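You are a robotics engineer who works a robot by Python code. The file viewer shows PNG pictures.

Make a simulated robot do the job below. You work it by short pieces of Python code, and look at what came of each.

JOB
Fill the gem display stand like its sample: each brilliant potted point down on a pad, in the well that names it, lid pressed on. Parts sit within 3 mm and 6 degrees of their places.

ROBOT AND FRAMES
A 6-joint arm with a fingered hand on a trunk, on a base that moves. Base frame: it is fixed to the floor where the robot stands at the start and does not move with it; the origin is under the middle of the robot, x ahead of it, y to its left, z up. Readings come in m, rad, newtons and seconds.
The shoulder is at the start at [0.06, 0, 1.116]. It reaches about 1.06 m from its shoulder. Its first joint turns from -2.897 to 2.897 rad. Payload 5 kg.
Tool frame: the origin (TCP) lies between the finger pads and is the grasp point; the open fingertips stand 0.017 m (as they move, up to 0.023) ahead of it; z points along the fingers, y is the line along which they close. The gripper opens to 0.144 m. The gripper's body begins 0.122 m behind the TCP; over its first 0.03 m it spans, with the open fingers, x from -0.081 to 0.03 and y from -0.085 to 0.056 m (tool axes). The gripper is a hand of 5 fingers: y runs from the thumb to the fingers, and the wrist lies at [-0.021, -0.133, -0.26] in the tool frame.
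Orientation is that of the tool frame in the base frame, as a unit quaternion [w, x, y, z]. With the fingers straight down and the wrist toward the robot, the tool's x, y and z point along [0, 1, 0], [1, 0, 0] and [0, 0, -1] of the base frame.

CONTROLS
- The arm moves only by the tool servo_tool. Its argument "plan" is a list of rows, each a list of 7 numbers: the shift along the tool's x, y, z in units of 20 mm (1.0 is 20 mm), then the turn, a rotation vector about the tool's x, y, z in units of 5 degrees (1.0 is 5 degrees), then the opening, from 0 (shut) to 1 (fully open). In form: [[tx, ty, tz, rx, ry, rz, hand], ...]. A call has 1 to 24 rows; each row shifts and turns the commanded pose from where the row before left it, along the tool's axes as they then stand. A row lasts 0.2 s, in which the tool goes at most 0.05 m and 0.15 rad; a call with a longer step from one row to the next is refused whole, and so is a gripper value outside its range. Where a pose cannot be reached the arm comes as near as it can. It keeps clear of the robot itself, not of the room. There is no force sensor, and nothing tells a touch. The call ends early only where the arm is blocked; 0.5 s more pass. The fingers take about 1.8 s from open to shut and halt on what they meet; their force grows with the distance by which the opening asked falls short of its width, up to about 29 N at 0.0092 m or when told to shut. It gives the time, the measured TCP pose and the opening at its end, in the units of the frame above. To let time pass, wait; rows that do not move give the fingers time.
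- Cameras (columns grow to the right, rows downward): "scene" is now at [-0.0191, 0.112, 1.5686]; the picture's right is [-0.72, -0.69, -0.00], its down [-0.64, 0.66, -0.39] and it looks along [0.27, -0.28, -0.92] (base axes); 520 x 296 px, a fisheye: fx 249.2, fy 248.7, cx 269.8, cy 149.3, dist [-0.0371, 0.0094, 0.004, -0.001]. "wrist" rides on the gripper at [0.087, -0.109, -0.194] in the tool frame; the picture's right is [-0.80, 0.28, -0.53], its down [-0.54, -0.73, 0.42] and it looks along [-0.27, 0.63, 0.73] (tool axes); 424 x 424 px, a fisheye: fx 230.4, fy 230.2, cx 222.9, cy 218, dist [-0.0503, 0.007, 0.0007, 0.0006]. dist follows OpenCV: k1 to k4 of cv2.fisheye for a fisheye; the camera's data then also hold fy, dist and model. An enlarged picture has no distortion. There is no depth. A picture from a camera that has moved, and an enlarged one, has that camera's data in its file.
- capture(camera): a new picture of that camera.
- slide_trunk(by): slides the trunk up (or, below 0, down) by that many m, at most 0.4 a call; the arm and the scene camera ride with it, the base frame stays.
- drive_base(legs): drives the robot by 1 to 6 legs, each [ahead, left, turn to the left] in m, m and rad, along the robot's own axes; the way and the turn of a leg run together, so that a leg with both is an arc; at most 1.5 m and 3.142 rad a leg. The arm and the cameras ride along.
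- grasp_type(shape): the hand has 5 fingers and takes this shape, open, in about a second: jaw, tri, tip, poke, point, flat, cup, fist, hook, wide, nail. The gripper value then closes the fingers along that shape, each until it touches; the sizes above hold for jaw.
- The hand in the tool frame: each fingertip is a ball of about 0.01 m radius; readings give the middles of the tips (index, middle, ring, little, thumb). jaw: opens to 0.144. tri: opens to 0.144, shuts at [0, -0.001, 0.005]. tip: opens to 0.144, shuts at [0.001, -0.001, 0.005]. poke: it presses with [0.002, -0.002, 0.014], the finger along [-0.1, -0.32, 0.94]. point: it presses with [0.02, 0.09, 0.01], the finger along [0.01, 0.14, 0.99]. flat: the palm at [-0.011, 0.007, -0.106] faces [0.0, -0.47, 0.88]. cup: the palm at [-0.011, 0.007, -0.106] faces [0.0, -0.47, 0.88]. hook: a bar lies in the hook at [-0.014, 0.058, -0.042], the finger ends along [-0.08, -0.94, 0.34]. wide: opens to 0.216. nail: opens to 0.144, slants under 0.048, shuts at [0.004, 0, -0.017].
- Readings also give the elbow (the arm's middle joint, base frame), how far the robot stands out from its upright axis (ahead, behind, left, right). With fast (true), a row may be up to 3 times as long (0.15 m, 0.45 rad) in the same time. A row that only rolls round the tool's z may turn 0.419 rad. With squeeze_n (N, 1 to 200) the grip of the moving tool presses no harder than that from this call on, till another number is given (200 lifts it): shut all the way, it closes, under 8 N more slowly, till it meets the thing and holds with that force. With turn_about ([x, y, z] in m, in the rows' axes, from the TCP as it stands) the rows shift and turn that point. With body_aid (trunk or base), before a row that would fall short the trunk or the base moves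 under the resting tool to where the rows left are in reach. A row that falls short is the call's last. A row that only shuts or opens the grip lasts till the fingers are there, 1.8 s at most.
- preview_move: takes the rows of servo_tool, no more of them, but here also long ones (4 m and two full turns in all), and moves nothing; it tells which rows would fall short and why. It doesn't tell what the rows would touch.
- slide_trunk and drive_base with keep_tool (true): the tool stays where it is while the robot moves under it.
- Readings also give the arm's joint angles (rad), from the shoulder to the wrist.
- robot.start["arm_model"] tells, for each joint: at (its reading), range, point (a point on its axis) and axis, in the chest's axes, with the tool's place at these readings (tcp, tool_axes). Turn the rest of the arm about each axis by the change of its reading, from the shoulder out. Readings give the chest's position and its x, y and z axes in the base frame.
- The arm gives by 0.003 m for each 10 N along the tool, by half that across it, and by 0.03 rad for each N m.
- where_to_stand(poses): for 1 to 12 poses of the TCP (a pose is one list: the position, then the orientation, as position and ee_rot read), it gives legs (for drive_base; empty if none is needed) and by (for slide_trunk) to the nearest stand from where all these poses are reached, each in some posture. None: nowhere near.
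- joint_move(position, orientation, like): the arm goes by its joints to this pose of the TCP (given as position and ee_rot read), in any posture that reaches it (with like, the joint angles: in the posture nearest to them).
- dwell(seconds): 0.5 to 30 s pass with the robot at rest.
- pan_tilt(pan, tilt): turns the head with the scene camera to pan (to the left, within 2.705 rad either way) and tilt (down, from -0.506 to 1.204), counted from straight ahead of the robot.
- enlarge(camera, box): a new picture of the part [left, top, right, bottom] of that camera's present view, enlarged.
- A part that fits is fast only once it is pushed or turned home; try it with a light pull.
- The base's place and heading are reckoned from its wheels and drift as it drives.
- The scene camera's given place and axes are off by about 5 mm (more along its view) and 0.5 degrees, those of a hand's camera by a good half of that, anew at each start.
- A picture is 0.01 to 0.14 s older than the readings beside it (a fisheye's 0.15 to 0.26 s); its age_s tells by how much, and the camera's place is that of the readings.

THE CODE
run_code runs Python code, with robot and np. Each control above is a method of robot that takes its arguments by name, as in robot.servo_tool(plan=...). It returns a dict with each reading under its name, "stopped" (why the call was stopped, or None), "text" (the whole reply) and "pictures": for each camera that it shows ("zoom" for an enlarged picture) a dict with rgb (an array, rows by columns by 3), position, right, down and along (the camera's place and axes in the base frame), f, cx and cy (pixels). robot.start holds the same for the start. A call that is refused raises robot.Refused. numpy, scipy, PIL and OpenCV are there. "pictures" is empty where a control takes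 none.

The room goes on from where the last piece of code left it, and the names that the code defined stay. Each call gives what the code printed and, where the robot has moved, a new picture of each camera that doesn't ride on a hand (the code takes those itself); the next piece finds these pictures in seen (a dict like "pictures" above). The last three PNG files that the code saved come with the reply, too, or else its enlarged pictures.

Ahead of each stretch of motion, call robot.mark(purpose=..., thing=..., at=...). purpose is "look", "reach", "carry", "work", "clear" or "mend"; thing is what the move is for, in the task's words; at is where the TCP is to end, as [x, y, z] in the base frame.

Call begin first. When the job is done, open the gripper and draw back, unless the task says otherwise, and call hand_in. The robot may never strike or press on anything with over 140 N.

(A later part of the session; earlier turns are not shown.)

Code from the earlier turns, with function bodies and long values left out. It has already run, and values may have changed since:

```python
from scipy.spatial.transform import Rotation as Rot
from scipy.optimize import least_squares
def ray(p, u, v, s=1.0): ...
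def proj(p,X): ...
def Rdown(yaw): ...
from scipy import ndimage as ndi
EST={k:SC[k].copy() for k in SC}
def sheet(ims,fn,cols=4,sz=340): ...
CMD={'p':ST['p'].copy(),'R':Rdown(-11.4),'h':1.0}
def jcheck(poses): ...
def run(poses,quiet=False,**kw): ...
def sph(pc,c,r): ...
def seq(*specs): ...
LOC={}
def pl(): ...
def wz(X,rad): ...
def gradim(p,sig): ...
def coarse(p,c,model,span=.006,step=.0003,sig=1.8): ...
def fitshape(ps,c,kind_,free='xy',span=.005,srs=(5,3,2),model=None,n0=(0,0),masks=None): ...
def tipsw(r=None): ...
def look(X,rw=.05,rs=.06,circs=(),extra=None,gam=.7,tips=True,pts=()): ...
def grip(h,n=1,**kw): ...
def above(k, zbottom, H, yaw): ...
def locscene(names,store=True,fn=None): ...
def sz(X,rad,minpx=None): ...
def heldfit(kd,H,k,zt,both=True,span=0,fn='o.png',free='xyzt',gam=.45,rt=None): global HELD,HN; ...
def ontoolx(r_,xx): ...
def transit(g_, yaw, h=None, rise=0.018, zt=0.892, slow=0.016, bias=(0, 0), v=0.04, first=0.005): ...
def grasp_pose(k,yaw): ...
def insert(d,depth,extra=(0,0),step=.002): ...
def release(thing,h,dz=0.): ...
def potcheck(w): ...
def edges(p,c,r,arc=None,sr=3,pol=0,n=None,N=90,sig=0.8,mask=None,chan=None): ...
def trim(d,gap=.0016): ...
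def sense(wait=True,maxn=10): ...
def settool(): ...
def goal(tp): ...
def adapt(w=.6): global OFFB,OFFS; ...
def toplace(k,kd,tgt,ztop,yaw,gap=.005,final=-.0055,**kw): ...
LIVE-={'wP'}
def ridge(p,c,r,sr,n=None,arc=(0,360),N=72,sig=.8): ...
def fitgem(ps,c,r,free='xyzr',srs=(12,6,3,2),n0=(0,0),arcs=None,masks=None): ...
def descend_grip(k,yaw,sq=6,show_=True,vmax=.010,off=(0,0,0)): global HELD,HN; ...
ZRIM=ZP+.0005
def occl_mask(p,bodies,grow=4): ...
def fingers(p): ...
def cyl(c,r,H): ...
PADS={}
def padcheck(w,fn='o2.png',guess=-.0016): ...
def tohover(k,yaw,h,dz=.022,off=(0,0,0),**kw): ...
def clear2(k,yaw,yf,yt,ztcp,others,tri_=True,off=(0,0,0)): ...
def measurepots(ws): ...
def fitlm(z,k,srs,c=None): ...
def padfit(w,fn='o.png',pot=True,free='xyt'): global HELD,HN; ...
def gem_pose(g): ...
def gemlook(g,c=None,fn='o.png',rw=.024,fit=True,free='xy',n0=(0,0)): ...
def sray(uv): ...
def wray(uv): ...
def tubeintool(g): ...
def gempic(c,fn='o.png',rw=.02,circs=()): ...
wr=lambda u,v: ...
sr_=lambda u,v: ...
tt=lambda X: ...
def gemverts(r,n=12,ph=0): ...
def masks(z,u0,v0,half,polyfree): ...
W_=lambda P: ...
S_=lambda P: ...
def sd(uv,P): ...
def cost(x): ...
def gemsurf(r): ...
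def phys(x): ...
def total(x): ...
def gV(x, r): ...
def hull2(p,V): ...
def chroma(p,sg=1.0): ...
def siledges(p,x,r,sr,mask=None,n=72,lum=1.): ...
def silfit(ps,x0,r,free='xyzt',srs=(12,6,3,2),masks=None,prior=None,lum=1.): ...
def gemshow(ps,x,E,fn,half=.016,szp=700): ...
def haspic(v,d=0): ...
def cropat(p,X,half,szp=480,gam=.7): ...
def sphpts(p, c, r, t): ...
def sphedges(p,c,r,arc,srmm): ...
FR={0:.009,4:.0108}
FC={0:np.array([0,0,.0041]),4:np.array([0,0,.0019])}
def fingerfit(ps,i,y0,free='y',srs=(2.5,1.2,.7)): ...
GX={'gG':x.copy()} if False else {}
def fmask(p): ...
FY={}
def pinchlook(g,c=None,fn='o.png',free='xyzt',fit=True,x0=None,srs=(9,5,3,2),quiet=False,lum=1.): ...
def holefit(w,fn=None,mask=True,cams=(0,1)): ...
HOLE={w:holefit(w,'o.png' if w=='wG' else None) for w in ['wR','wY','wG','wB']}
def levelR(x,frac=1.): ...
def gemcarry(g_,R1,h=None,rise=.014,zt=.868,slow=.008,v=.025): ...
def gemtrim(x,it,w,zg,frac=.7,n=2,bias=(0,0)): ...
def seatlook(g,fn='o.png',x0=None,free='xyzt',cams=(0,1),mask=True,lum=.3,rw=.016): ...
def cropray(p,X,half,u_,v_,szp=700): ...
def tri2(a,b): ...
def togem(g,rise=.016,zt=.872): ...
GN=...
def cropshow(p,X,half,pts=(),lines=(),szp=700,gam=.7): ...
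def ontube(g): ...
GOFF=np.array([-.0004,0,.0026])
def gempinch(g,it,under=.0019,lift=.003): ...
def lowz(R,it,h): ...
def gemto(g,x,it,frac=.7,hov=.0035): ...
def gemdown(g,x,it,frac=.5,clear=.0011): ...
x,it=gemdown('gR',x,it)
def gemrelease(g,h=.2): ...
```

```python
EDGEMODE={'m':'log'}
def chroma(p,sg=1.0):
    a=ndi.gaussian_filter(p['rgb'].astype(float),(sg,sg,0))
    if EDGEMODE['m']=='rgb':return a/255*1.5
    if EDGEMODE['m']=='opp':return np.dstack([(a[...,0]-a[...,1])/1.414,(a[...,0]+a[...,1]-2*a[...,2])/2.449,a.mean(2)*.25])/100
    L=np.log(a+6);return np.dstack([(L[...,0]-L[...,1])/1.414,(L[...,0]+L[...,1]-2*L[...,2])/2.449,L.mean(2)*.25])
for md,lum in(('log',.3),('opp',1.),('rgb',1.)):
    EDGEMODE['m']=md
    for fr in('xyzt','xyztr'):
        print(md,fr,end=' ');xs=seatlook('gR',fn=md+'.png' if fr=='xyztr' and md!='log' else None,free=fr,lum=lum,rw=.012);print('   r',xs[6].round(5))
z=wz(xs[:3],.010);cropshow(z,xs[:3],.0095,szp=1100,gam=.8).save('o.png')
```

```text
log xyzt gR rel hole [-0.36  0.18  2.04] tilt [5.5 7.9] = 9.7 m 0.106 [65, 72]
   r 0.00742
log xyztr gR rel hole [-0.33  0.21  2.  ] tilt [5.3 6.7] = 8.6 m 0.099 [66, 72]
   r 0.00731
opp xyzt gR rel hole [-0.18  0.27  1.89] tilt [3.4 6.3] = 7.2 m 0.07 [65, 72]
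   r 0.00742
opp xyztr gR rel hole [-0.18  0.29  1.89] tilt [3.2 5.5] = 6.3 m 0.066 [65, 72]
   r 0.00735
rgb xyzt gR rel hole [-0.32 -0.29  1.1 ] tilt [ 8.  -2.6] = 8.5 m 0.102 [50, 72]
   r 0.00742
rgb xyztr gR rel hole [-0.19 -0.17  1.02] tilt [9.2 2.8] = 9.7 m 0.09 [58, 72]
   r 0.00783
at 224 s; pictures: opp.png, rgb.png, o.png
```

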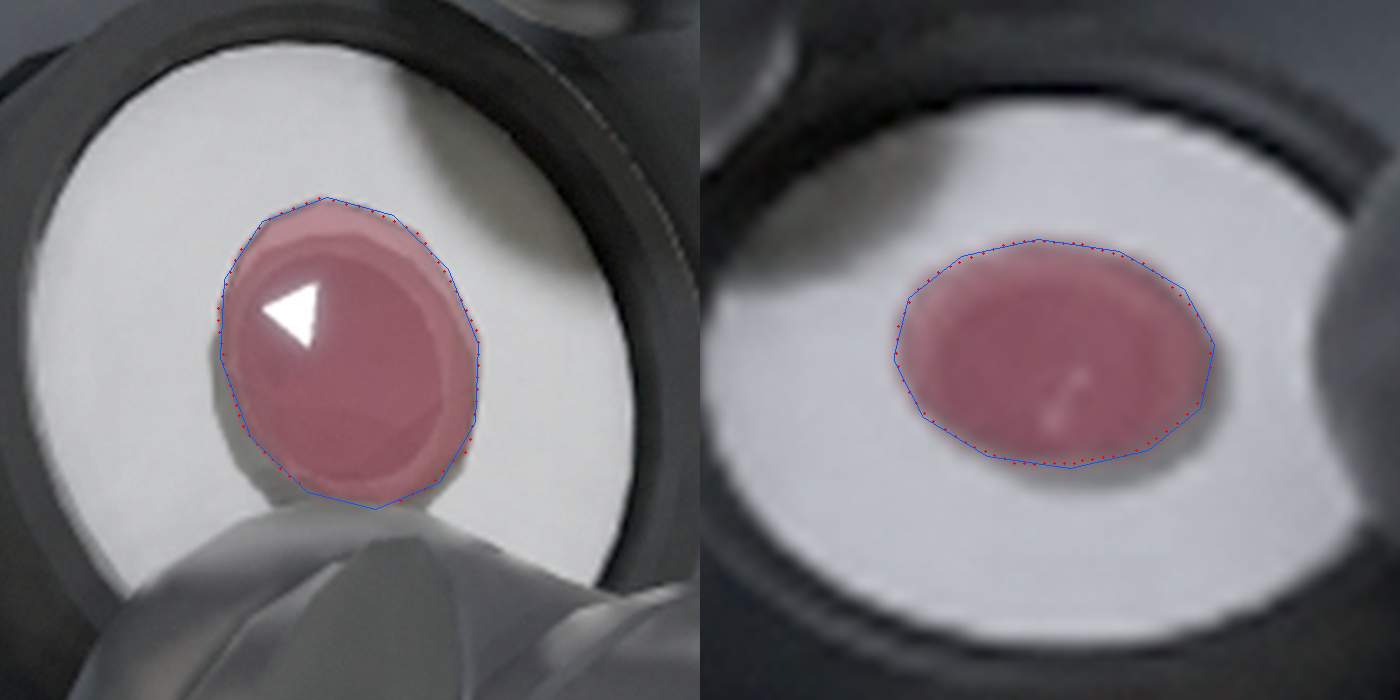

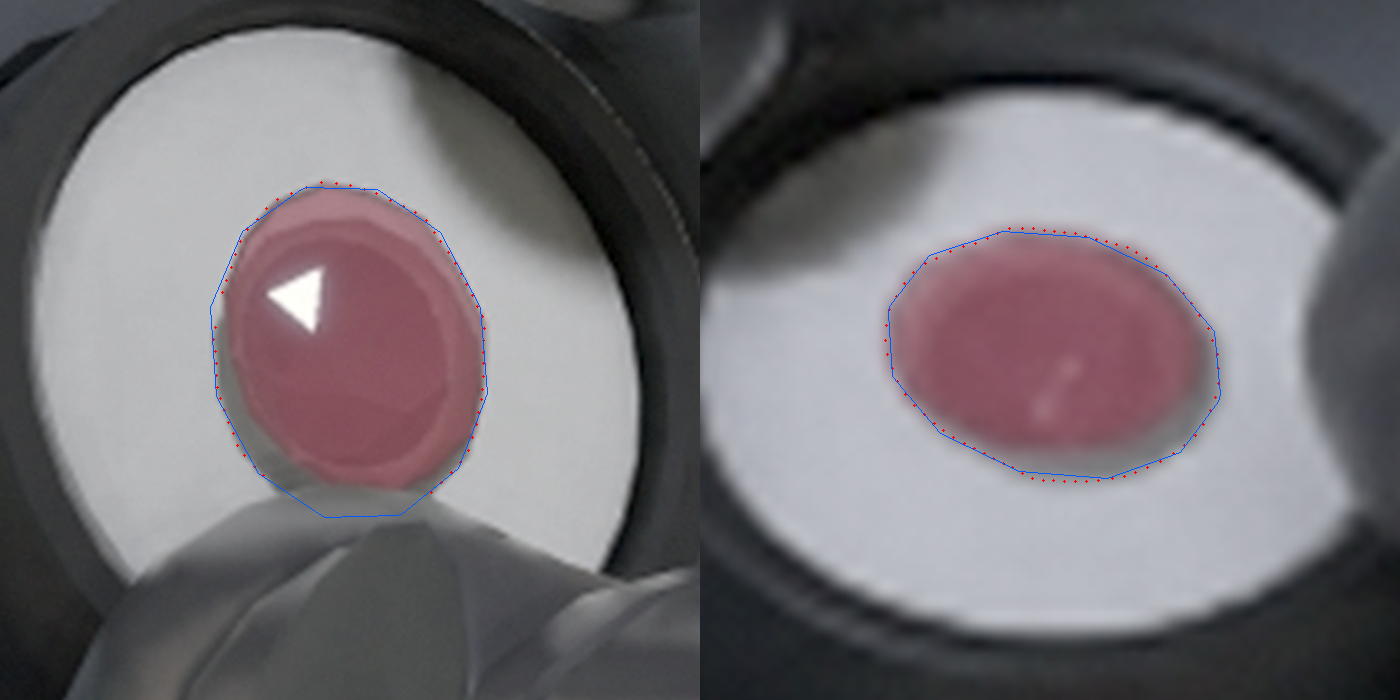

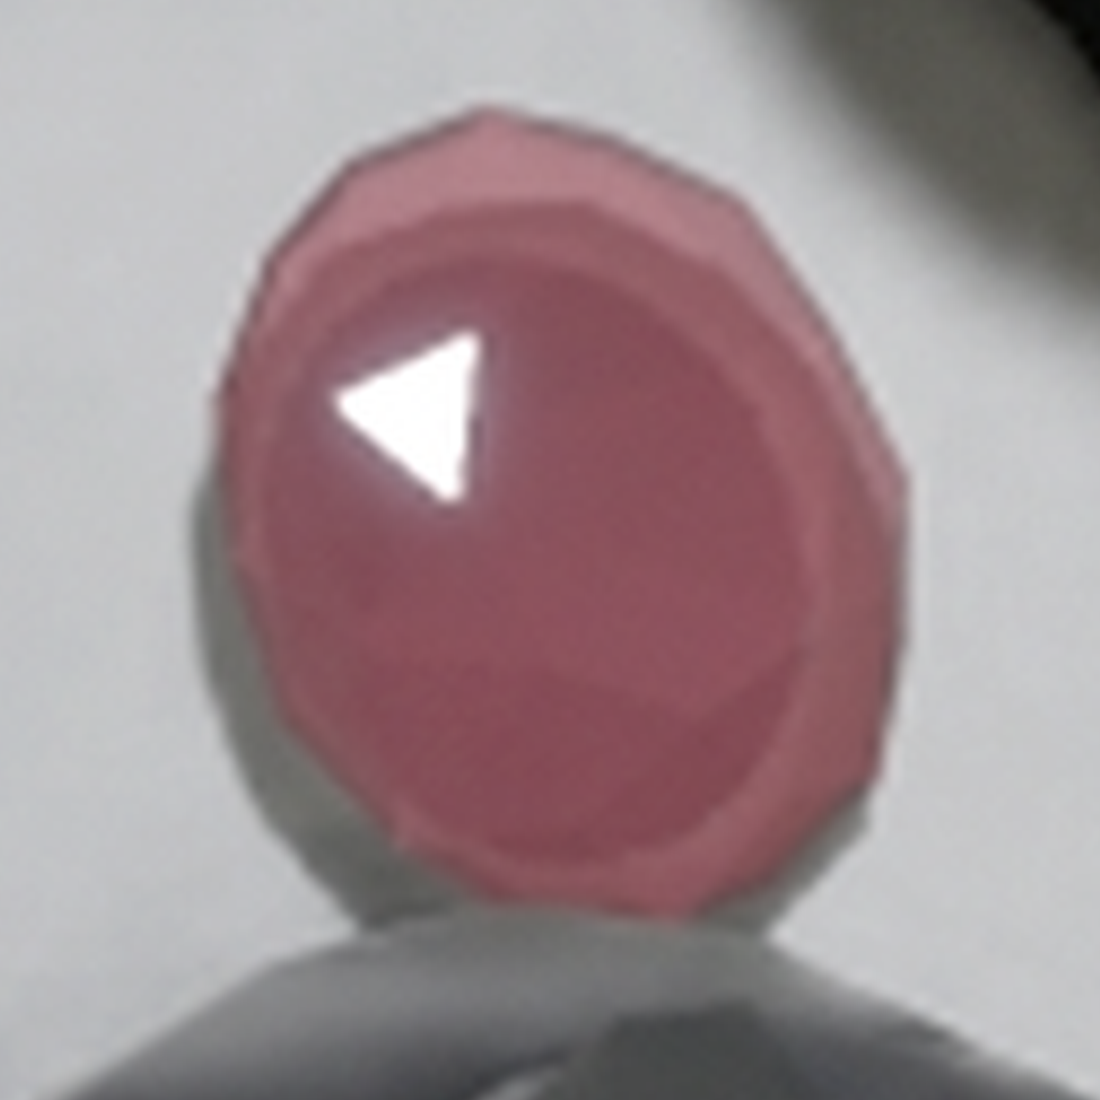

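```python
def cropray(p,X,half,u_,v_,szp=700):
    u,v=proj(p,X)[0];k=np.abs(sph(p,X,.005)-[u,v]).max()/.005;s=szp/(2*half*k);return ray(p,round(u*s-szp/2)+u_,round(v*s-szp/2)+v_,s)
VP={0:(485,102),1:(615,133),2:(742,196),3:(828,330),4:(910,475),5:(907,640),6:(880,779),7:(792,862),8:(696,920),10:(398,844),11:(278,713),12:(235,560),13:(216,405),14:(266,261),15:(344,163)}
RAYS={k:cropray(z,xs[:3],.0095,*v,szp=1100) for k,v in VP.items()}
def f(y):
    c=np.r_[y[:2],.8321];R=Rot.from_rotvec([y[2],y[3],0]).as_matrix();out=[]
    for k,(o,d) in RAYS.items():
        a=y[4]-k*np.pi/8;r=y[5+k%2];X=c+R@[r*np.cos(a),r*np.sin(a),y[7]*(1,-1)[k%2]];out+=list(np.cross(X-o,d)*1e3)
    return np.array(out)
best=min([least_squares(f,np.r_[xs[:2],0,0,a,.0074,.0074,0],x_scale=[1e-3,1e-3,.1,.1,.1,1e-3,1e-3,1e-3]) for a in np.arange(0,6.3,.8)],key=lambda s:s.cost)
y=best.x;print('centre',((y[:2]-HOLE['wR'][:2])*1e3).round(2),'tilt',np.degrees(y[2:5]).round(1),'r1,r2,dz',(y[5:]*1e3).round(2),'rms',np.sqrt(np.mean(best.fun**2)*1.5).round(3))
```

```text
centre [-0.08  0.25] tilt [ 1.   4.2 80.5] r1,r2,dz [7.43 7.33 0.19] rms 0.118
at 224 s; pictures: none, as the robot has not moved
```

```python
GM={'dz':.03}
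def gemverts(r,n=8,ph=0):
    a=np.arange(8)*np.pi/4+ph;A=np.c_[np.cos(a),np.sin(a),0*a];B=np.c_[np.cos(a+np.pi/8),np.sin(a+np.pi/8),0*a]
    return np.vstack([A*r+[0,0,GM['dz']*r],B*r-[0,0,GM['dz']*r],B*r*.56+[0,0,.33*r],[[0,0,-.89*r]]])
def silfit(ps,x0,r,free='xyzt',srs=(12,6,3,2),masks=None,prior=None,lum=1.,phs=(0,11,22,33),ws=.5):
    best=None;CH=[chroma(p,1.0) for p in ps]
    for ph in np.radians(phs):
        x=np.r_[x0[:5],ph,r];fi=[0,1]+([2] if 'z' in free else [])+([3,4] if 't' in free else [])+[5]+([6] if 'r' in free else [])
        for sr in srs:
            K=[np.abs(sph(p,x[:3],.005)-proj(p,x[:3])[0]).max()/5 for p in ps]
            E=[siledges(p,x,x[6],max(1.5,sr*K[j]/7),masks[j] if masks else None,lum=lum,n=96,C=CH[j]) for j,p in enumerate(ps)]
            def f(y):
                xx=x.copy();xx[fi]=y;V=gV(xx,xx[6]);out=[]
                for j,(p,e) in enumerate(zip(ps,E)):
                    if not len(e):continue
                    _,eq=hull2(p,V);out.append((e@eq[:,:2].T+eq[:,2]).max(1)/K[j]*(1 if np.linalg.norm(p['position']-xx[:3])<.5 else ws))
                if prior:out.append(prior(xx))
                return np.concatenate(out)
            s=least_squares(f,x[fi],loss='cauchy',f_scale=.1 if sr<8 else .4,x_scale=np.array([1e-3,1e-3,1e-3,.1,.1,.2,1e-3])[fi],max_nfev=25);x[fi]=s.x
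        m=float(np.mean(np.minimum(np.abs(s.fun),.3)))
        if best is None or m<best[2]:best=(x.copy(),E,m)
    return best
def siledges(p,x,r,sr,mask=None,n=72,lum=1.,C=None):
    P,eq=hull2(p,gV(x,r));c=P.mean(0);C=(chroma(p,1.0) if C is None else C)*[1,1,lum];out=[];s=np.arange(-sr-2,sr+2.01,.25)
    for a in np.arange(n)*2*np.pi/n:
        d=np.array([np.cos(a),np.sin(a)]);den=eq[:,:2]@d;t=np.where(den>1e-9,-(eq[:,:2]@c+eq[:,2])/np.maximum(den,1e-9),1e9);k=t.argmin();q=c+d*t[k];nn=eq[k,:2]
        if mask and not mask(q):continue
        tt=np.array([-nn[1],nn[0]]);pts=(q+s[:,None]*nn)[None]+np.array([-1,0,1])[:,None,None]*tt
        V=np.stack([ndi.map_coordinates(C[...,j],[pts[...,1],pts[...,0]],order=1,mode='nearest').mean(0) for j in range(3)],1)
        g=np.linalg.norm(V[8:]-V[:-8],axis=1);sm=s[4:-4];i=g.argmax()
        if 0<i<len(g)-1 and g[i]>.015:
            w=g[max(0,i-6):i+7]**4;out.append(q+nn*(sm[max(0,i-6):i+7]@w/w.sum()))
    return np.array(out).reshape(-1,2)
EDGEMODE['m']='opp'
TEST={g:[wz(GX[g][:3],.013),sz(GX[g][:3],.02,minpx=30)] for g in('gP','gB','gY')}
cR_=np.r_[HOLE['wR'][:2],.8321];TEST['gR']=[wz(cR_,.011),sz(cR_,.02,minpx=30)];mk=[occl_mask(p,fmask(p),6) for p in TEST['gR']]
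for dz in(.015,.03,.045):
    GM['dz']=dz
    for g in TEST:
        x0=GX[g].copy() if g!='gR' else np.r_[cR_,0,0,0,.0074];x0[3:5]=0
        xx,E,m=silfit(TEST[g],x0,x0[6],free='xyztr',masks=mk if g=='gR' else None,lum=.5,srs=(8,4,2))
        print(dz,g,'tilt',np.degrees(xx[3:6]).round(1),'r',round(xx[6]*1e3,2),'z',xx[2].round(4),round(m,3))
        if dz==.03 and g in('gR','gP'):sheet([cropshow(p,xx[:3],.012,pts=[E[j]],lines=[np.vstack([hull2(p,gV(xx,xx[6]))[0]]*2)]) for j,p in enumerate(TEST[g])],g+'.png',2,700)
```

```text
0.015 gP tilt [ 0.7 -0.2 33.7] r 9.4 z 0.8291 0.032
0.015 gB tilt [-0.2 -0.2 -7. ] r 8.49 z 0.8273 0.059
0.015 gY tilt [-0.5 -1.1 14.8] r 8.21 z 0.8276 0.109
0.015 gR tilt [ 3.4  3.7 35.5] r 7.27 z 0.8321 0.043
0.03 gP tilt [ 0.7 -0.3 34.2] r 9.41 z 0.8291 0.035
0.03 gB tilt [-0.4 -0.2 -8. ] r 8.47 z 0.8272 0.061
0.03 gY tilt [ 3.3 -2.5  4.9] r 8.16 z 0.8275 0.11
0.03 gR tilt [ 3.2  3.6 35.9] r 7.27 z 0.8321 0.04
0.045 gP tilt [  0.9   0.1 -11.3] r 117.36 z -5.875 0.046
0.045 gB tilt [ -0.7   0.  -10.6] r 8.46 z 0.8272 0.065
0.045 gY tilt [ 2.  -2.8 13.6] r 8.08 z 0.8274 0.108
0.045 gR tilt [ 3.1  3.6 35.7] r 7.27 z 0.8321 0.044
at 224 s; pictures: gP.png, gR.png
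```

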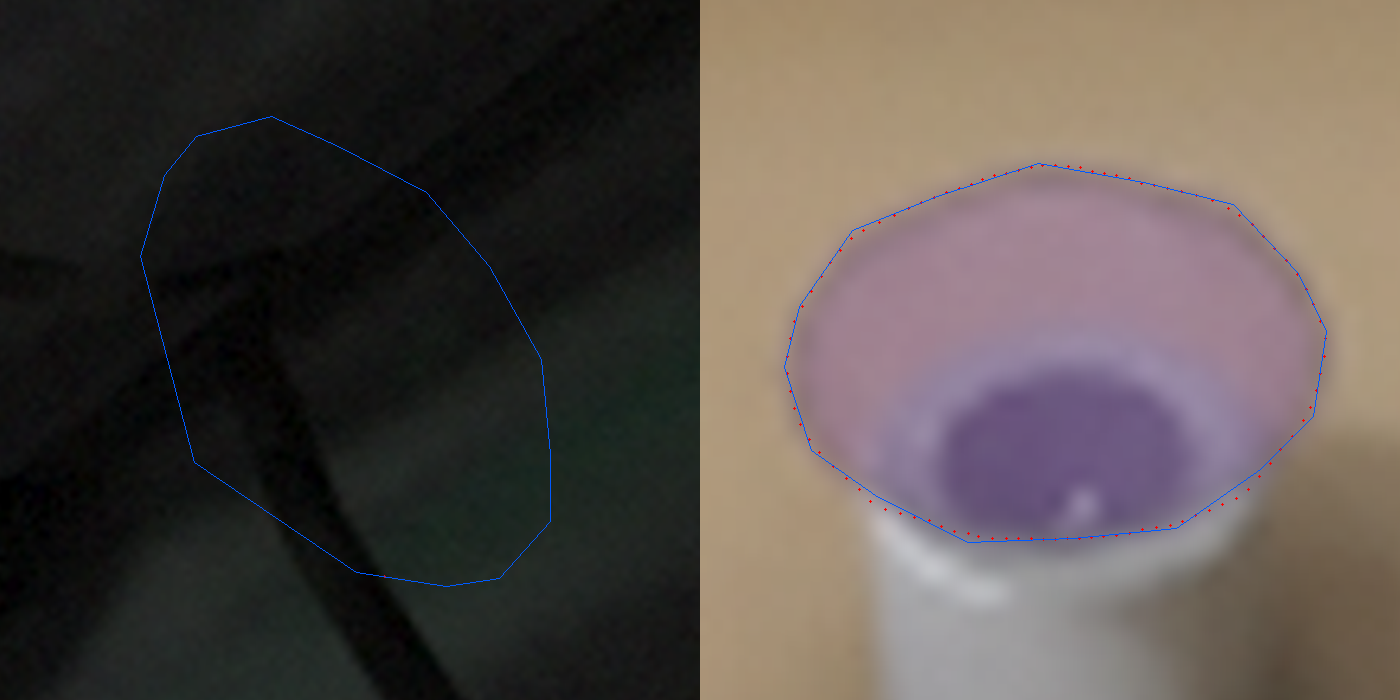

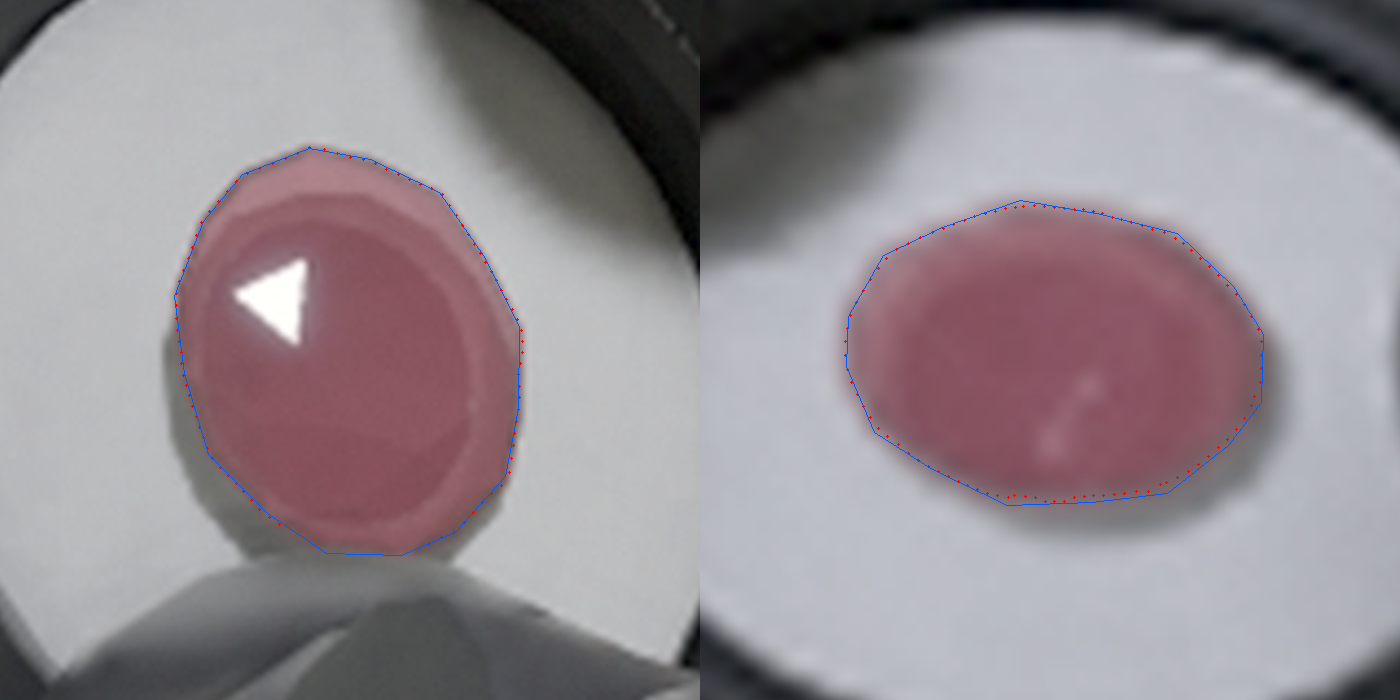

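```python
GM['dz']=.026
def silfit(ps,x0,r,free='xyzt',srs=(12,6,3,2),masks=None,prior=None,lum=1.,phs=(0,11,22,33),ws=.5):
    best=None;CH=[chroma(p,1.0) for p in ps]
    for ph in np.radians(phs):
        x=np.r_[x0[:5],ph,r,np.zeros(len(ps))];fi=[0,1]+([2] if 'z' in free else [])+([3,4] if 't' in free else [])+[5]+([6] if 'r' in free else [])+list(range(7,7+len(ps)))
        for sr in srs:
            K=[np.abs(sph(p,x[:3],.005)-proj(p,x[:3])[0]).max()/5 for p in ps]
            E=[siledges(p,x,x[6],max(1.5,sr*K[j]/7),masks[j] if masks else None,lum=lum,n=96,C=CH[j]) for j,p in enumerate(ps)]
            far=[np.linalg.norm(p['position']-x[:3])>.5 for p in ps]
            def f(y):
                xx=x.copy();xx[fi]=y;V=gV(xx,xx[6]);out=[]
                for j,(p,e) in enumerate(zip(ps,E)):
                    out.append([xx[7+j]*(.2 if far[j] else (3 if 'r' in free else .6))])
                    if not len(e):continue
                    _,eq=hull2(p,V);out.append(((e@eq[:,:2].T+eq[:,2]).max(1)/K[j]-xx[7+j])*(ws if far[j] else 1))
                out.append((xx[:3]-x0[:3])*10)
                return np.concatenate(out)
            s=least_squares(f,x[fi],loss='cauchy',f_scale=.1 if sr<8 else .4,x_scale=np.r_[1e-3,1e-3,1e-3,.1,.1,.2,1e-3,np.ones(len(ps))][fi],max_nfev=25);x[fi]=s.x
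        m=float(np.mean(np.minimum(np.abs(s.fun),.3)))
        if best is None or m<best[2]:best=(x[:7].copy(),E,m);LOC['eoff']=x[7:].round(2)
    return best
GX['gR'][6]=.00735
for cams,fr in(((0,1),'xyzt'),((0,1),'xyztr'),((0,),'xytr'),((1,),'xyt')):
    x0=np.r_[cR_,0,0,0,.00735];xs=seatlook('gR',fn=None,x0=x0,free=fr,cams=cams,lum=.5,rw=.011);print('   ',cams,fr,xs[6].round(5),LOC['eoff'])
xs=seatlook('gG',fn='o.png',x0=np.r_[HOLE['wG'][:2],.8327,0,0,0,.0078],free='xytr',cams=(1,),lum=.5,mask=False);print(xs[6],LOC['eoff'])
```

```text
gR rel hole [-0.17  0.28  1.87] tilt [2.7 3.4] = 4.4 m 0.032 [89, 96]
    (0, 1) xyzt 0.00735 [-0.05 -0.15]
gR rel hole [-0.17  0.28  1.86] tilt [2.7 3.5] = 4.5 m 0.031 [89, 96]
    (0, 1) xyztr 0.0073 [-0.   -0.11]
gR rel hole [-0.19  0.27  1.87] tilt [3.  3.3] = 4.4 m 0.025 [89]
    (0,) xytr 0.00728 [0.]
gR rel hole [-0.07  0.31  1.87] tilt [2.5 4.2] = 4.9 m 0.02 [96]
    (1,) xyt 0.00735 [-0.13]
gG rel hole [-0.04  0.03  2.48] tilt [2.  3.8] = 4.3 m 0.021 [96]
0.007574472826449276 [0.1]
at 224 s; pictures: o.png
```

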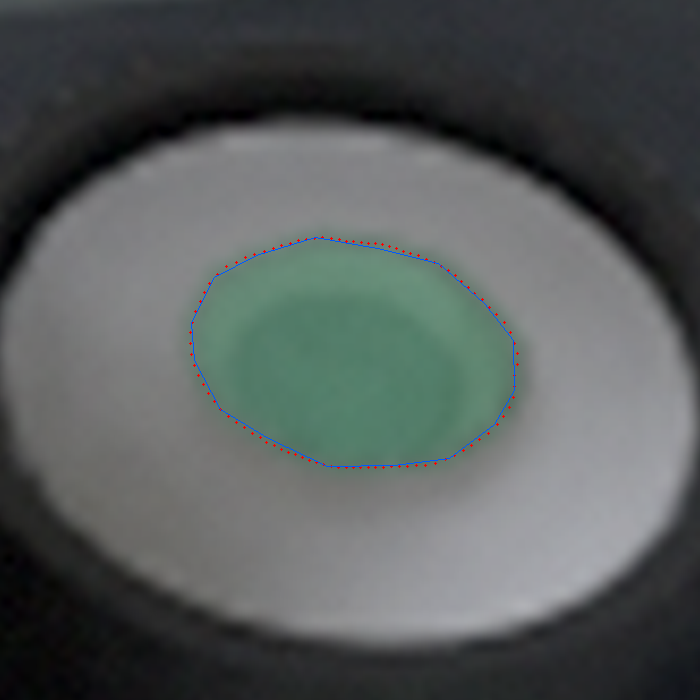

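```python
GX['gG'][6]=.00775
def pinchlook(g,c=None,fn='o.png',free='xyzt',fit=True,x0=None,srs=(9,5,3,2),quiet=False,lum=.4):
    x0=GX[g].copy() if x0 is None else x0.copy()
    if c is not None:x0[:3]=c
    c=x0[:3];ps=[wz(c,.015),sz(c,.02,minpx=30)];gap=.144*CMD['h']+.0006;FY[4]=-.0005-gap/2-FR[4];FY[0]=gap/2+FR[0]
    mk=[occl_mask(p,fmask(p)[1:],(7,3)[j]) for j,p in enumerate(ps)]
    x,E,m=silfit(ps,x0,x0[6],free=free,masks=mk,srs=srs,lum=lum)
    it=LOC['tR'].T@(x[:3]-LOC['tp']);nt=LOC['tR'].T@Rot.from_rotvec([x[3],x[4],0]).apply([0,0,1.])
    if not quiet:print('gem in tool',(it*1e3).round(2),'lean to tool x,y',np.degrees(nt[:2]).round(1),'| world tilt',np.degrees(x[3:6]).round(1),'at',x[:3].round(4),'m',round(m,3),[len(e) for e in E],LOC['eoff'])
    if fn:sheet([cropshow(p,x[:3],(.014,.022)[j],pts=[E[j]],lines=[np.vstack([hull2(p,gV(x,x[6]))[0]]*2)],szp=600) for j,p in enumerate(ps)],fn,2,600)
    LOC['ps']=ps;return x,it,nt
def ontube(g):
    x0=GX[g].copy();x0[3:5]=0
    x,it,nt=pinchlook(g,x0=x0,free='xyzr',srs=(9,5,3,2,2));GX[g]=x;print('r',round(x[6]*1e3,2),'rel tube',((x[:3]-EST['t'+g[1]])*1e3).round(2))
    pinchlook(g,x0=x,free='xyzt',fn=None);return x,it
def togem(g,rise=.012,zt=.872):
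    tg=np.r_[EST['t'+g[1]][:2],GX[g][2]]-Rdown(45)@GOFF;h=(2*GX[g][6]+.0075)/.144
    robot.mark(purpose='reach',thing=GN[g],at=tg.tolist());g_=goal(tg)
    p0=CMD['p'].copy();p1=p0+[0,0,rise];p4=g_+[0,0,.022];d=(p4-p1)*[1,1,0];L=np.linalg.norm(d);u=d/L;k=min(.02,L*.15);zt=max(zt,p1[2]+.004)
    pp=seq(([p1],dict(v=.008,vstart=.005,vend=.008,acc=.003)),
           ([np.r_[(p1+u*k)[:2],zt],np.r_[(p4-u*k)[:2],zt],p4],dict(R1=Rdown(45),h1=h,v=.04,vstart=.013,vend=.007,acc=.008,blend=.03,rspan=(.05,.85),hspan=(.03,.06))),
           ([g_],dict(v=.0055,vstart=.0055,vend=.0025,acc=.001)))
    jcheck(pp);print(len(pp),'rows');run(pp,squeeze_n=6);sense();adapt();LIVE.discard('t'+g[1])
    return ontube(g)
GX['gY'][6]=.00855;GX['gB'][6]=.0082;GX['gP'][6]=.0092
x,it=togem('gY')
```

```text
ik err 0.0 min|J6| 0.73 max step 0.1 end [-0.34  0.41  0.    1.67  0.48  0.73 -1.3 ]
19 rows
t 229.2 pos [ 0.7857 -0.2013  0.8315] err mm [0.7 2.4 2.4] rot err deg [0.04 0.11 0.23] w 0.025 J [-0.34, 0.408, 0.0, 1.663, 0.468, 0.742, -1.292] chest z 0.947
  tips [[-0.0001, 0.0216, 0.0067], [-0.0123, -0.0059, -0.0666], [-0.0346, -0.01, -0.0787], [-0.0525, -0.0122, -0.0879], [0.0005, -0.0228, 0.0032]]
scene lm {'dR': 0.15, 'dY': 0.03, 'lid1': 0.34, 'lid2': 0.09, 'lid3': 0.12, 'lid4': 0.16}
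true-read mm [-0.07 -0.23 -0.4 ] true-cmd mm [0.54 2.18 1.92] rot true-cmd [0.08 0.18 0.1 ] true [ 0.78553 -0.20153  0.831  ]
gem in tool [-0.44  0.35  3.74] lean to tool x,y [ 0.2 -0.1] | world tilt [ 0.   0.  33.5] at [ 0.7861 -0.2016  0.8273] m 0.058 [86, 83] [0.3  0.01]
r 8.28 rel tube [0.01 0.09 3.98]
gem in tool [-0.4   0.3   3.66] lean to tool x,y [ 1.  -0.1] | world tilt [-0.5 -0.6 34.1] at [ 0.786  -0.2016  0.8273] m 0.04 [78, 83] [ 0.26 -0.05]
at 230 s; pictures: scene, o.png
```

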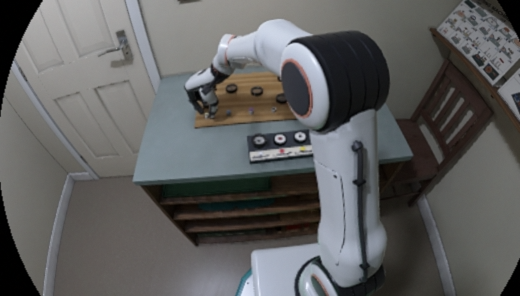

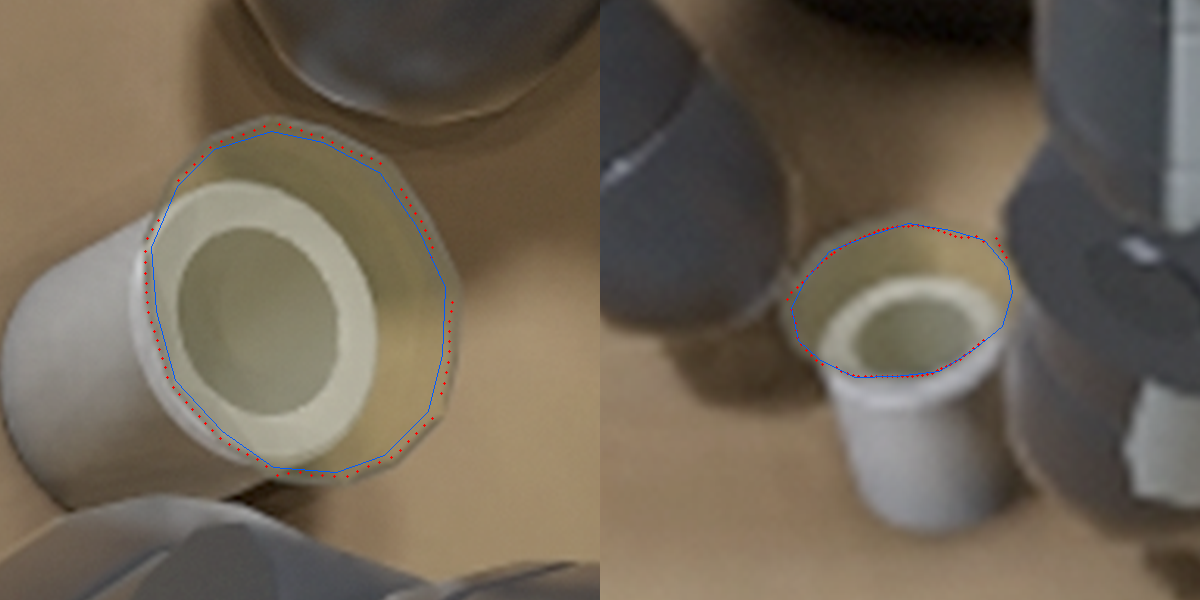

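```python
xx=x.copy();ps=LOC['ps'];ims=[]
for r_ in(.0088,.009):
    xx[6]=r_;ims.append(cropshow(ps[0],x[:3],.011,lines=[np.vstack([hull2(ps[0],gV(xx,r_))[0]]*2)],szp=800))
sheet(ims,'o.png',2,800)
```

```text
at 230 s; pictures: o.png
```

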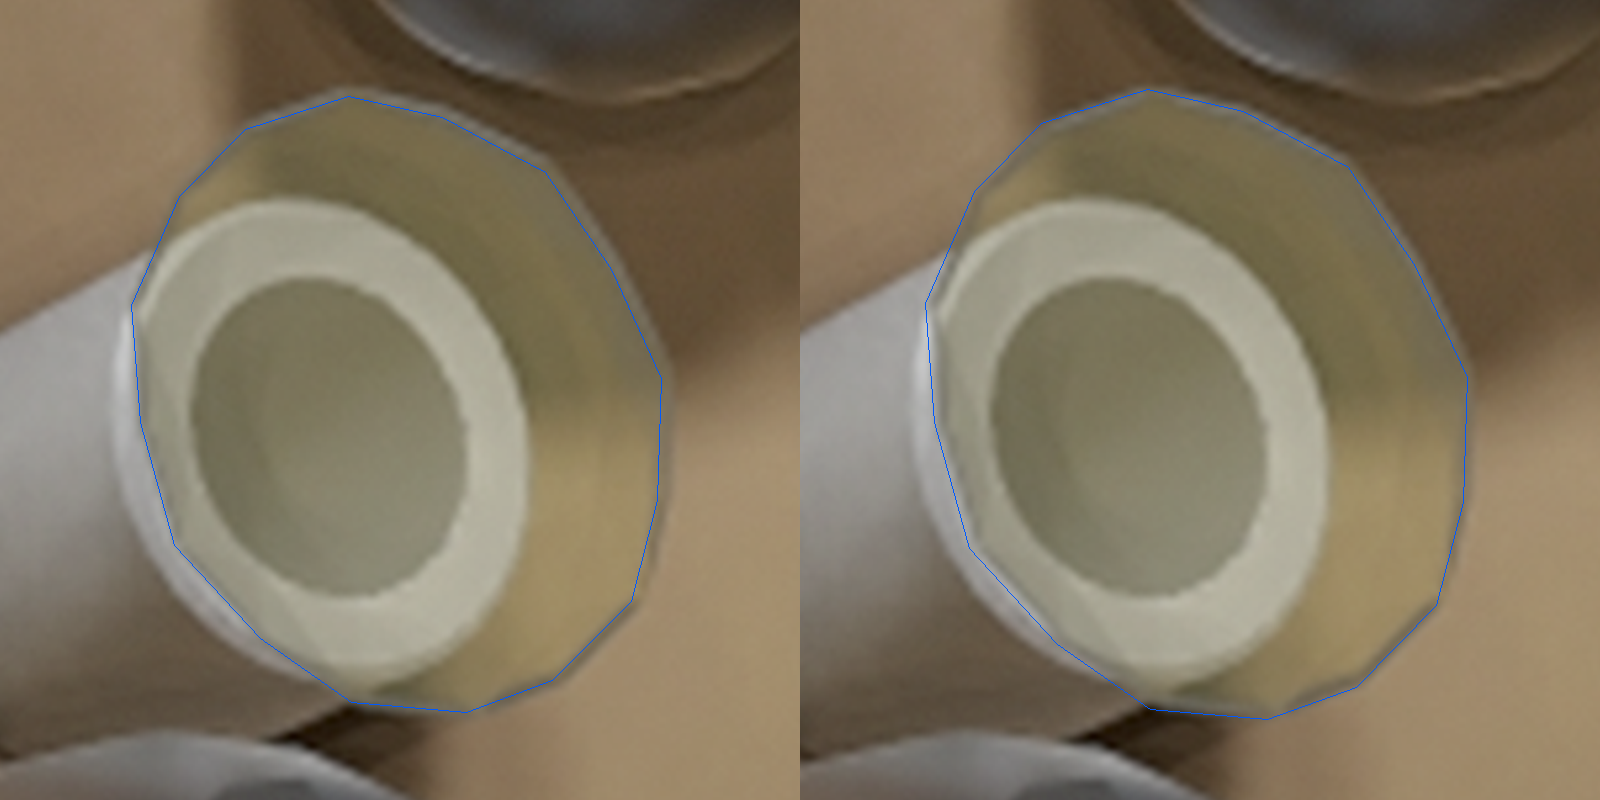

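```python
DIA={'gR':.015,'gG':.016,'gY':.018,'gB':.017,'gP':.019}
GOFF=np.array([-.0005,-.0001,.0026])
def gempinch(g,it,under=.0023,lift=.003):
    h=(DIA[g]-under)/.144;p1=CMD['p']+CMD['R']@(it-GOFF);R=CMD['R'];h0=CMD['h']
    run([(p1,R,h0),(p1,R,h),(p1,R,h),(p1,R,h)],squeeze_n=1,quiet=True)
    robot.mark(purpose='carry',thing=GN[g],at=[*HOLE.get('w'+g[1],PADS['w'+g[1]])[:2],ZRIM+.016])
    run([(p1+[0,0,lift/2],R,h),(p1+[0,0,lift],R,h)]);sense()
    x0=GX[g].copy();x0[:3]=LOC['tp']+LOC['tR']@GOFF
    x,it,nt=pinchlook(g,x0=x0);print('h',round(h,4),'gem rose',round((x[2]-GX[g][2])*1e3,2));return x,it
GX['gY'][6]=.0086
x,it=gempinch('gY',np.array([-.00042,.0003,.0034]))
```

```text
t 232.1 pos [ 0.7863 -0.2009  0.8321] err mm [1.1 2.5 0.8] rot err deg [0.04 0.11 0.23] w 0.0157 J [-0.34, 0.407, 0.0, 1.662, 0.463, 0.745, -1.286] chest z 0.9469
  tips [[0.0005, 0.0188, 0.0057], [-0.0118, -0.0046, -0.0691], [-0.0353, -0.0108, -0.0799], [-0.0513, -0.012, -0.0896], [0.0002, -0.0192, 0.0032]]
scene lm {'dR': 0.15, 'dY': 0.03, 'lid1': 0.4, 'lid2': 0.11, 'lid3': 0.11, 'lid4': 0.16}
true-read mm [ 1.16  1.34 -0.06] true-cmd mm [0.24 2.51 2.16] rot true-cmd [-0.01  0.15  0.08] true [ 0.78546 -0.20086  0.83344]
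gem in tool [-0.53  0.86  3.17] lean to tool x,y [4.7 1.1] | world tilt [ -4.1  -2.4 -12. ] at [ 0.7864 -0.2006  0.8303] m 0.073 [68, 65] [-0.06 -0.54]
h 0.109 gem rose 3.0
at 233 s; pictures: scene, o.png
```

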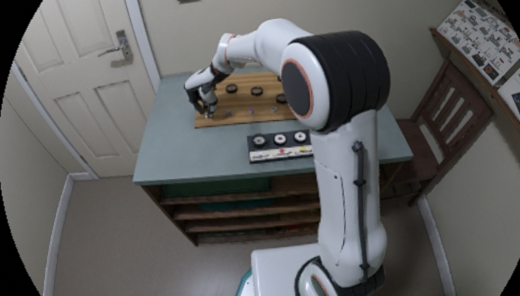

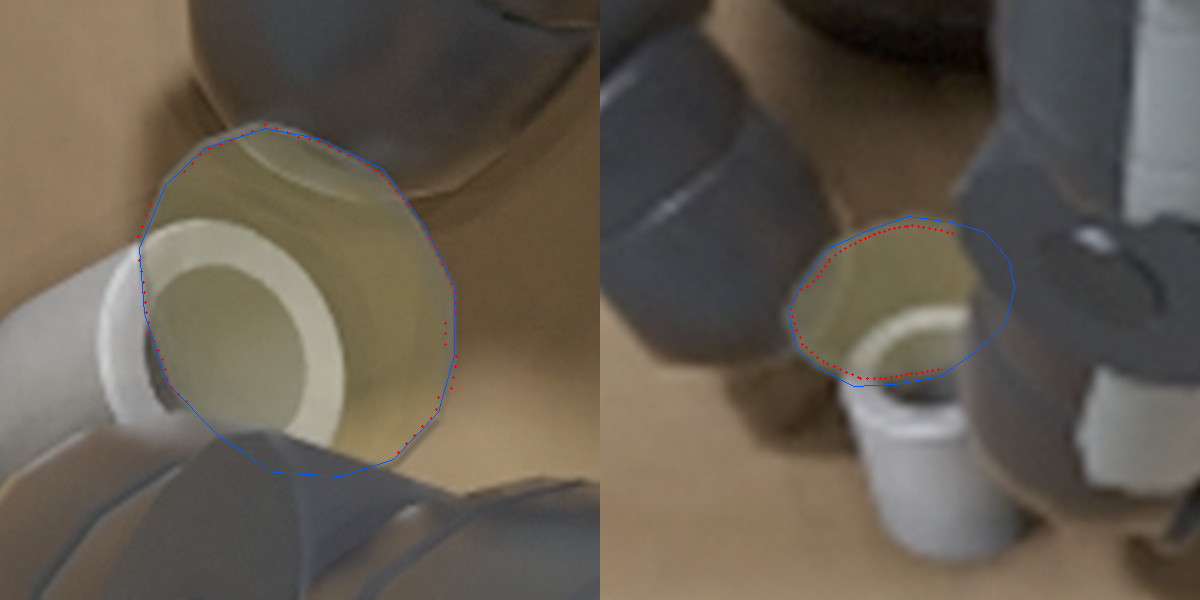

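```python
def outerfit(g,x,fn='o.png',free='xyzt',lum=2.):
    c=x[:3];r=DIA[g]/2;ps=[wz(c,.013),sz(c,.02,minpx=30)];mk=[occl_mask(p,fmask(p)[1:],(9,4)[j]) for j,p in enumerate(ps)]
    x=x.copy();x[6]=r+.0001
    x2,E,m=silfit(ps[:1],x,x[6],free='xyt',masks=mk[:1],srs=(2.5,2,1.5,1.5),lum=lum,phs=(np.degrees(x[5]),))
    it=LOC['tR'].T@(x2[:3]-LOC['tp']);print('outer: in tool',(it*1e3).round(2),'tilt',np.degrees(x2[3:6]).round(1),round(m,3),LOC['eoff'],len(E[0]))
    if fn:cropshow(ps[0],c,.011,pts=[E[0]],lines=[np.vstack([hull2(ps[0],gV(x2,r))[0]]*2)],szp=900).save(fn)
    return x2,it
x1=x.copy();x1[3:5]=0;outerfit('gY',x1,fn=None);x2,it2=outerfit('gY',x)
```

```text
outer: in tool [-0.56  0.84  3.17] tilt [ -4.9   2.9 -11.7] 0.037 [-0.01] 68
outer: in tool [-0.56  0.84  3.17] tilt [ -4.9   2.9 -11.7] 0.039 [-0.01] 68
at 233 s; pictures: o.png
```

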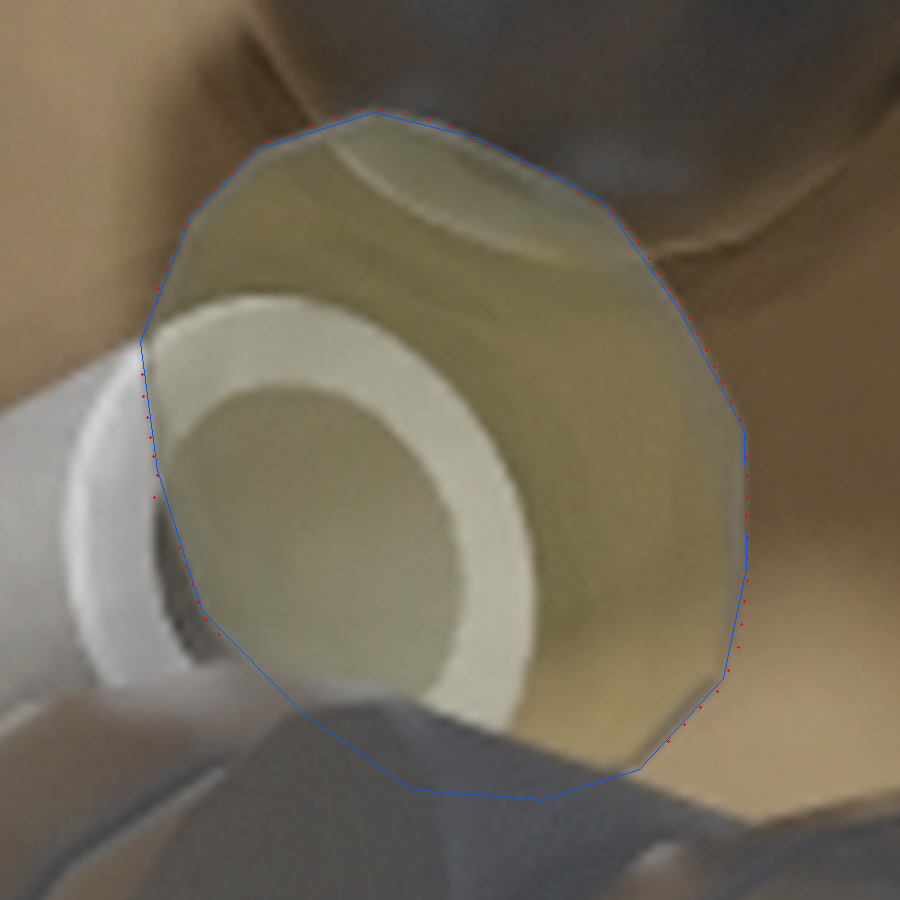

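```python
x1=GX['gY'].copy();x1[6]=.0091;x1[2]+=.0002
uc=proj(ps[0],x1[:3])[0];K=np.abs(sph(ps[0],x1[:3],.009)-uc).max()
for mk in(None,lambda q:(q[1]-uc[1])-.25*(q[0]-uc[0])<.72*K):
    xx,E,m=silfit(ps[:1],x1,.0091,free='xyt',masks=[mk],srs=(2.5,2,1.5,1.5),lum=2.,phs=(np.degrees(x1[5]),));print(np.degrees(xx[3:6]).round(1),round(m,3),LOC['eoff'],len(E[0]))
cropshow(ps[0],x1[:3],.011,pts=[E[0]],lines=[np.vstack([hull2(ps[0],gV(xx,.009))[0]]*2)],szp=800).save('o.png')
```

```text
[-1.1  0.4 33.4] 0.025 [0.01] 81
[-2.1 -1.5 34.3] 0.048 [-0.12] 72
at 233 s; pictures: o.png
```

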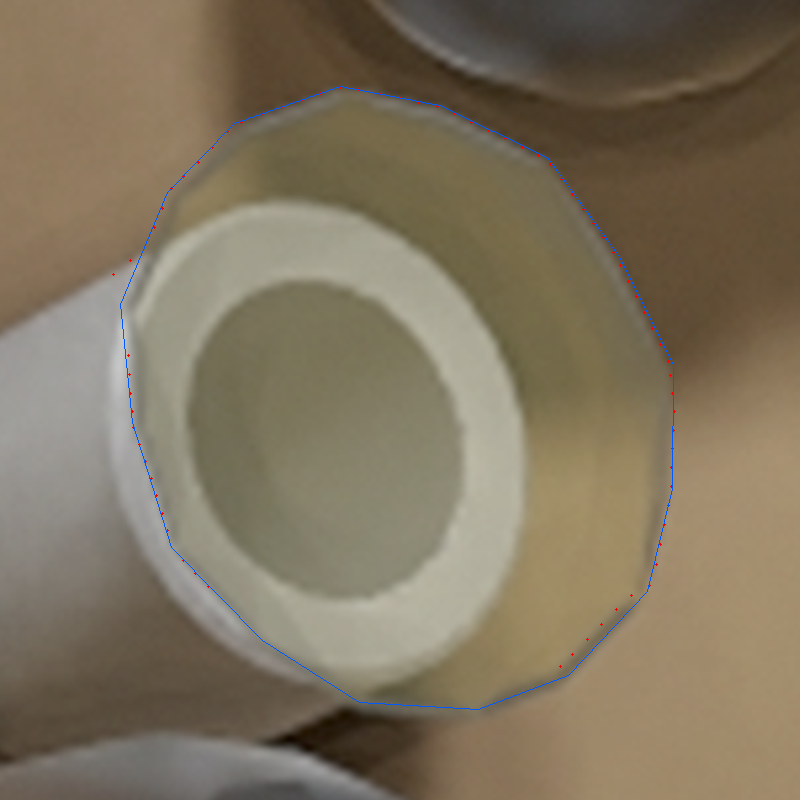

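```python
x=x2.copy();x[3:5]=np.radians([-4,2.2]);x[6]=.0086;it=np.array([-.00055,.0007,.003])
HOLE['wY']=(HOLE['wY']+holefit('wY'))/2
x,it=gemto('gY',x,it,frac=1.);x2,it2=outerfit('gY',x,fn='o2.png')
```

```text
Traceback (most recent call last):
  File "code128", line 2, in <module>
    HOLE['wY']=(HOLE['wY']+holefit('wY'))/2
                           ~~~~~~~^^^^^^
  File "code107", line 2, in holefit
    c=PADS[w].copy();ps=[wz(c,.022),sz(c,.02,minpx=40)];ps=[ps[j] for j in cams]
                         ~~^^^^^^^^
  File "code27", line 56, in wz
    def wz(X,rad): return applyv(zat('wrist',X,rad,applyv(LOC['p'],'wrist',LOC['vx'])),'wrist',LOC['vx'])
                                 ~~~^^^^^^^^^^^^^^^^^^^^^^^^^^^^^^^^^^^^^^^^^^^^^^^^^^
  File "code10", line 10, in zat
    return robot.enlarge(camera=cam,box=box)['pictures']['zoom']
           ~~~~~~~~~~~~~^^^^^^^^^^^^^^^^^^^^
Refused: 502 is not a number from 0 to 424
at 233 s; pictures: none, as the robot has not moved
```

```python
x,it=gemto('gY',x,it,frac=1.);x2,it2=outerfit('gY',x,fn='o2.png')
```

```text
ik err 0.0 min|J6| 0.74 max step 0.07 end [ 0.35  0.01  0.    2.16  0.56  1.18 -2.16]
23 rows
t 238.1 pos [ 0.5911 -0.472   0.852 ] err mm [0.4 1.1 1.4] rot err deg [0.2  0.07 0.3 ] w 0.0157 J [0.346, 0.01, 0.0, 2.157, 0.55, 1.183, -2.15] chest z 0.9452
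  tips [[0.0005, 0.0188, 0.0057], [-0.0123, -0.0053, -0.0681], [-0.0353, -0.0108, -0.0799], [-0.0509, -0.0125, -0.09], [0.0002, -0.0192, 0.0032]]
scene lm {'dR': 0.13, 'dY': 0.04, 'dG': 0.05, 'dB': 0.12, 'dP': 0.07, 'lid1': 0.03, 'lid2': 0.01, 'lid3': 0.04, 'lid4': 0.14}
true-read mm [ 0.09  0.73 -0.4 ] true-cmd mm [0.49 1.87 1.07] rot true-cmd [ 0.18 -0.01  0.15] true [ 0.59119 -0.47127  0.8517 ]
gem in tool [-0.26  0.4   2.36] lean to tool x,y [2.1 4.2] | world tilt [-0.2 -0.7 32.8] at [ 0.5917 -0.471   0.8494] m 0.042 [75, 83] [0.16 0.06]
wY pad rel stored [-0.01  0.05  0.  ] at [ 0.59235 -0.47047  0.82999] 0.1
to hole [-0.49 -0.47 19.25] finger clearance [6.4 3. ]
outer: in tool [-0.25  0.36  2.36] tilt [-0.2  0.5 33.7] 0.043 [-0.07] 68
at 239 s; pictures: scene, o.png, o2.png
```

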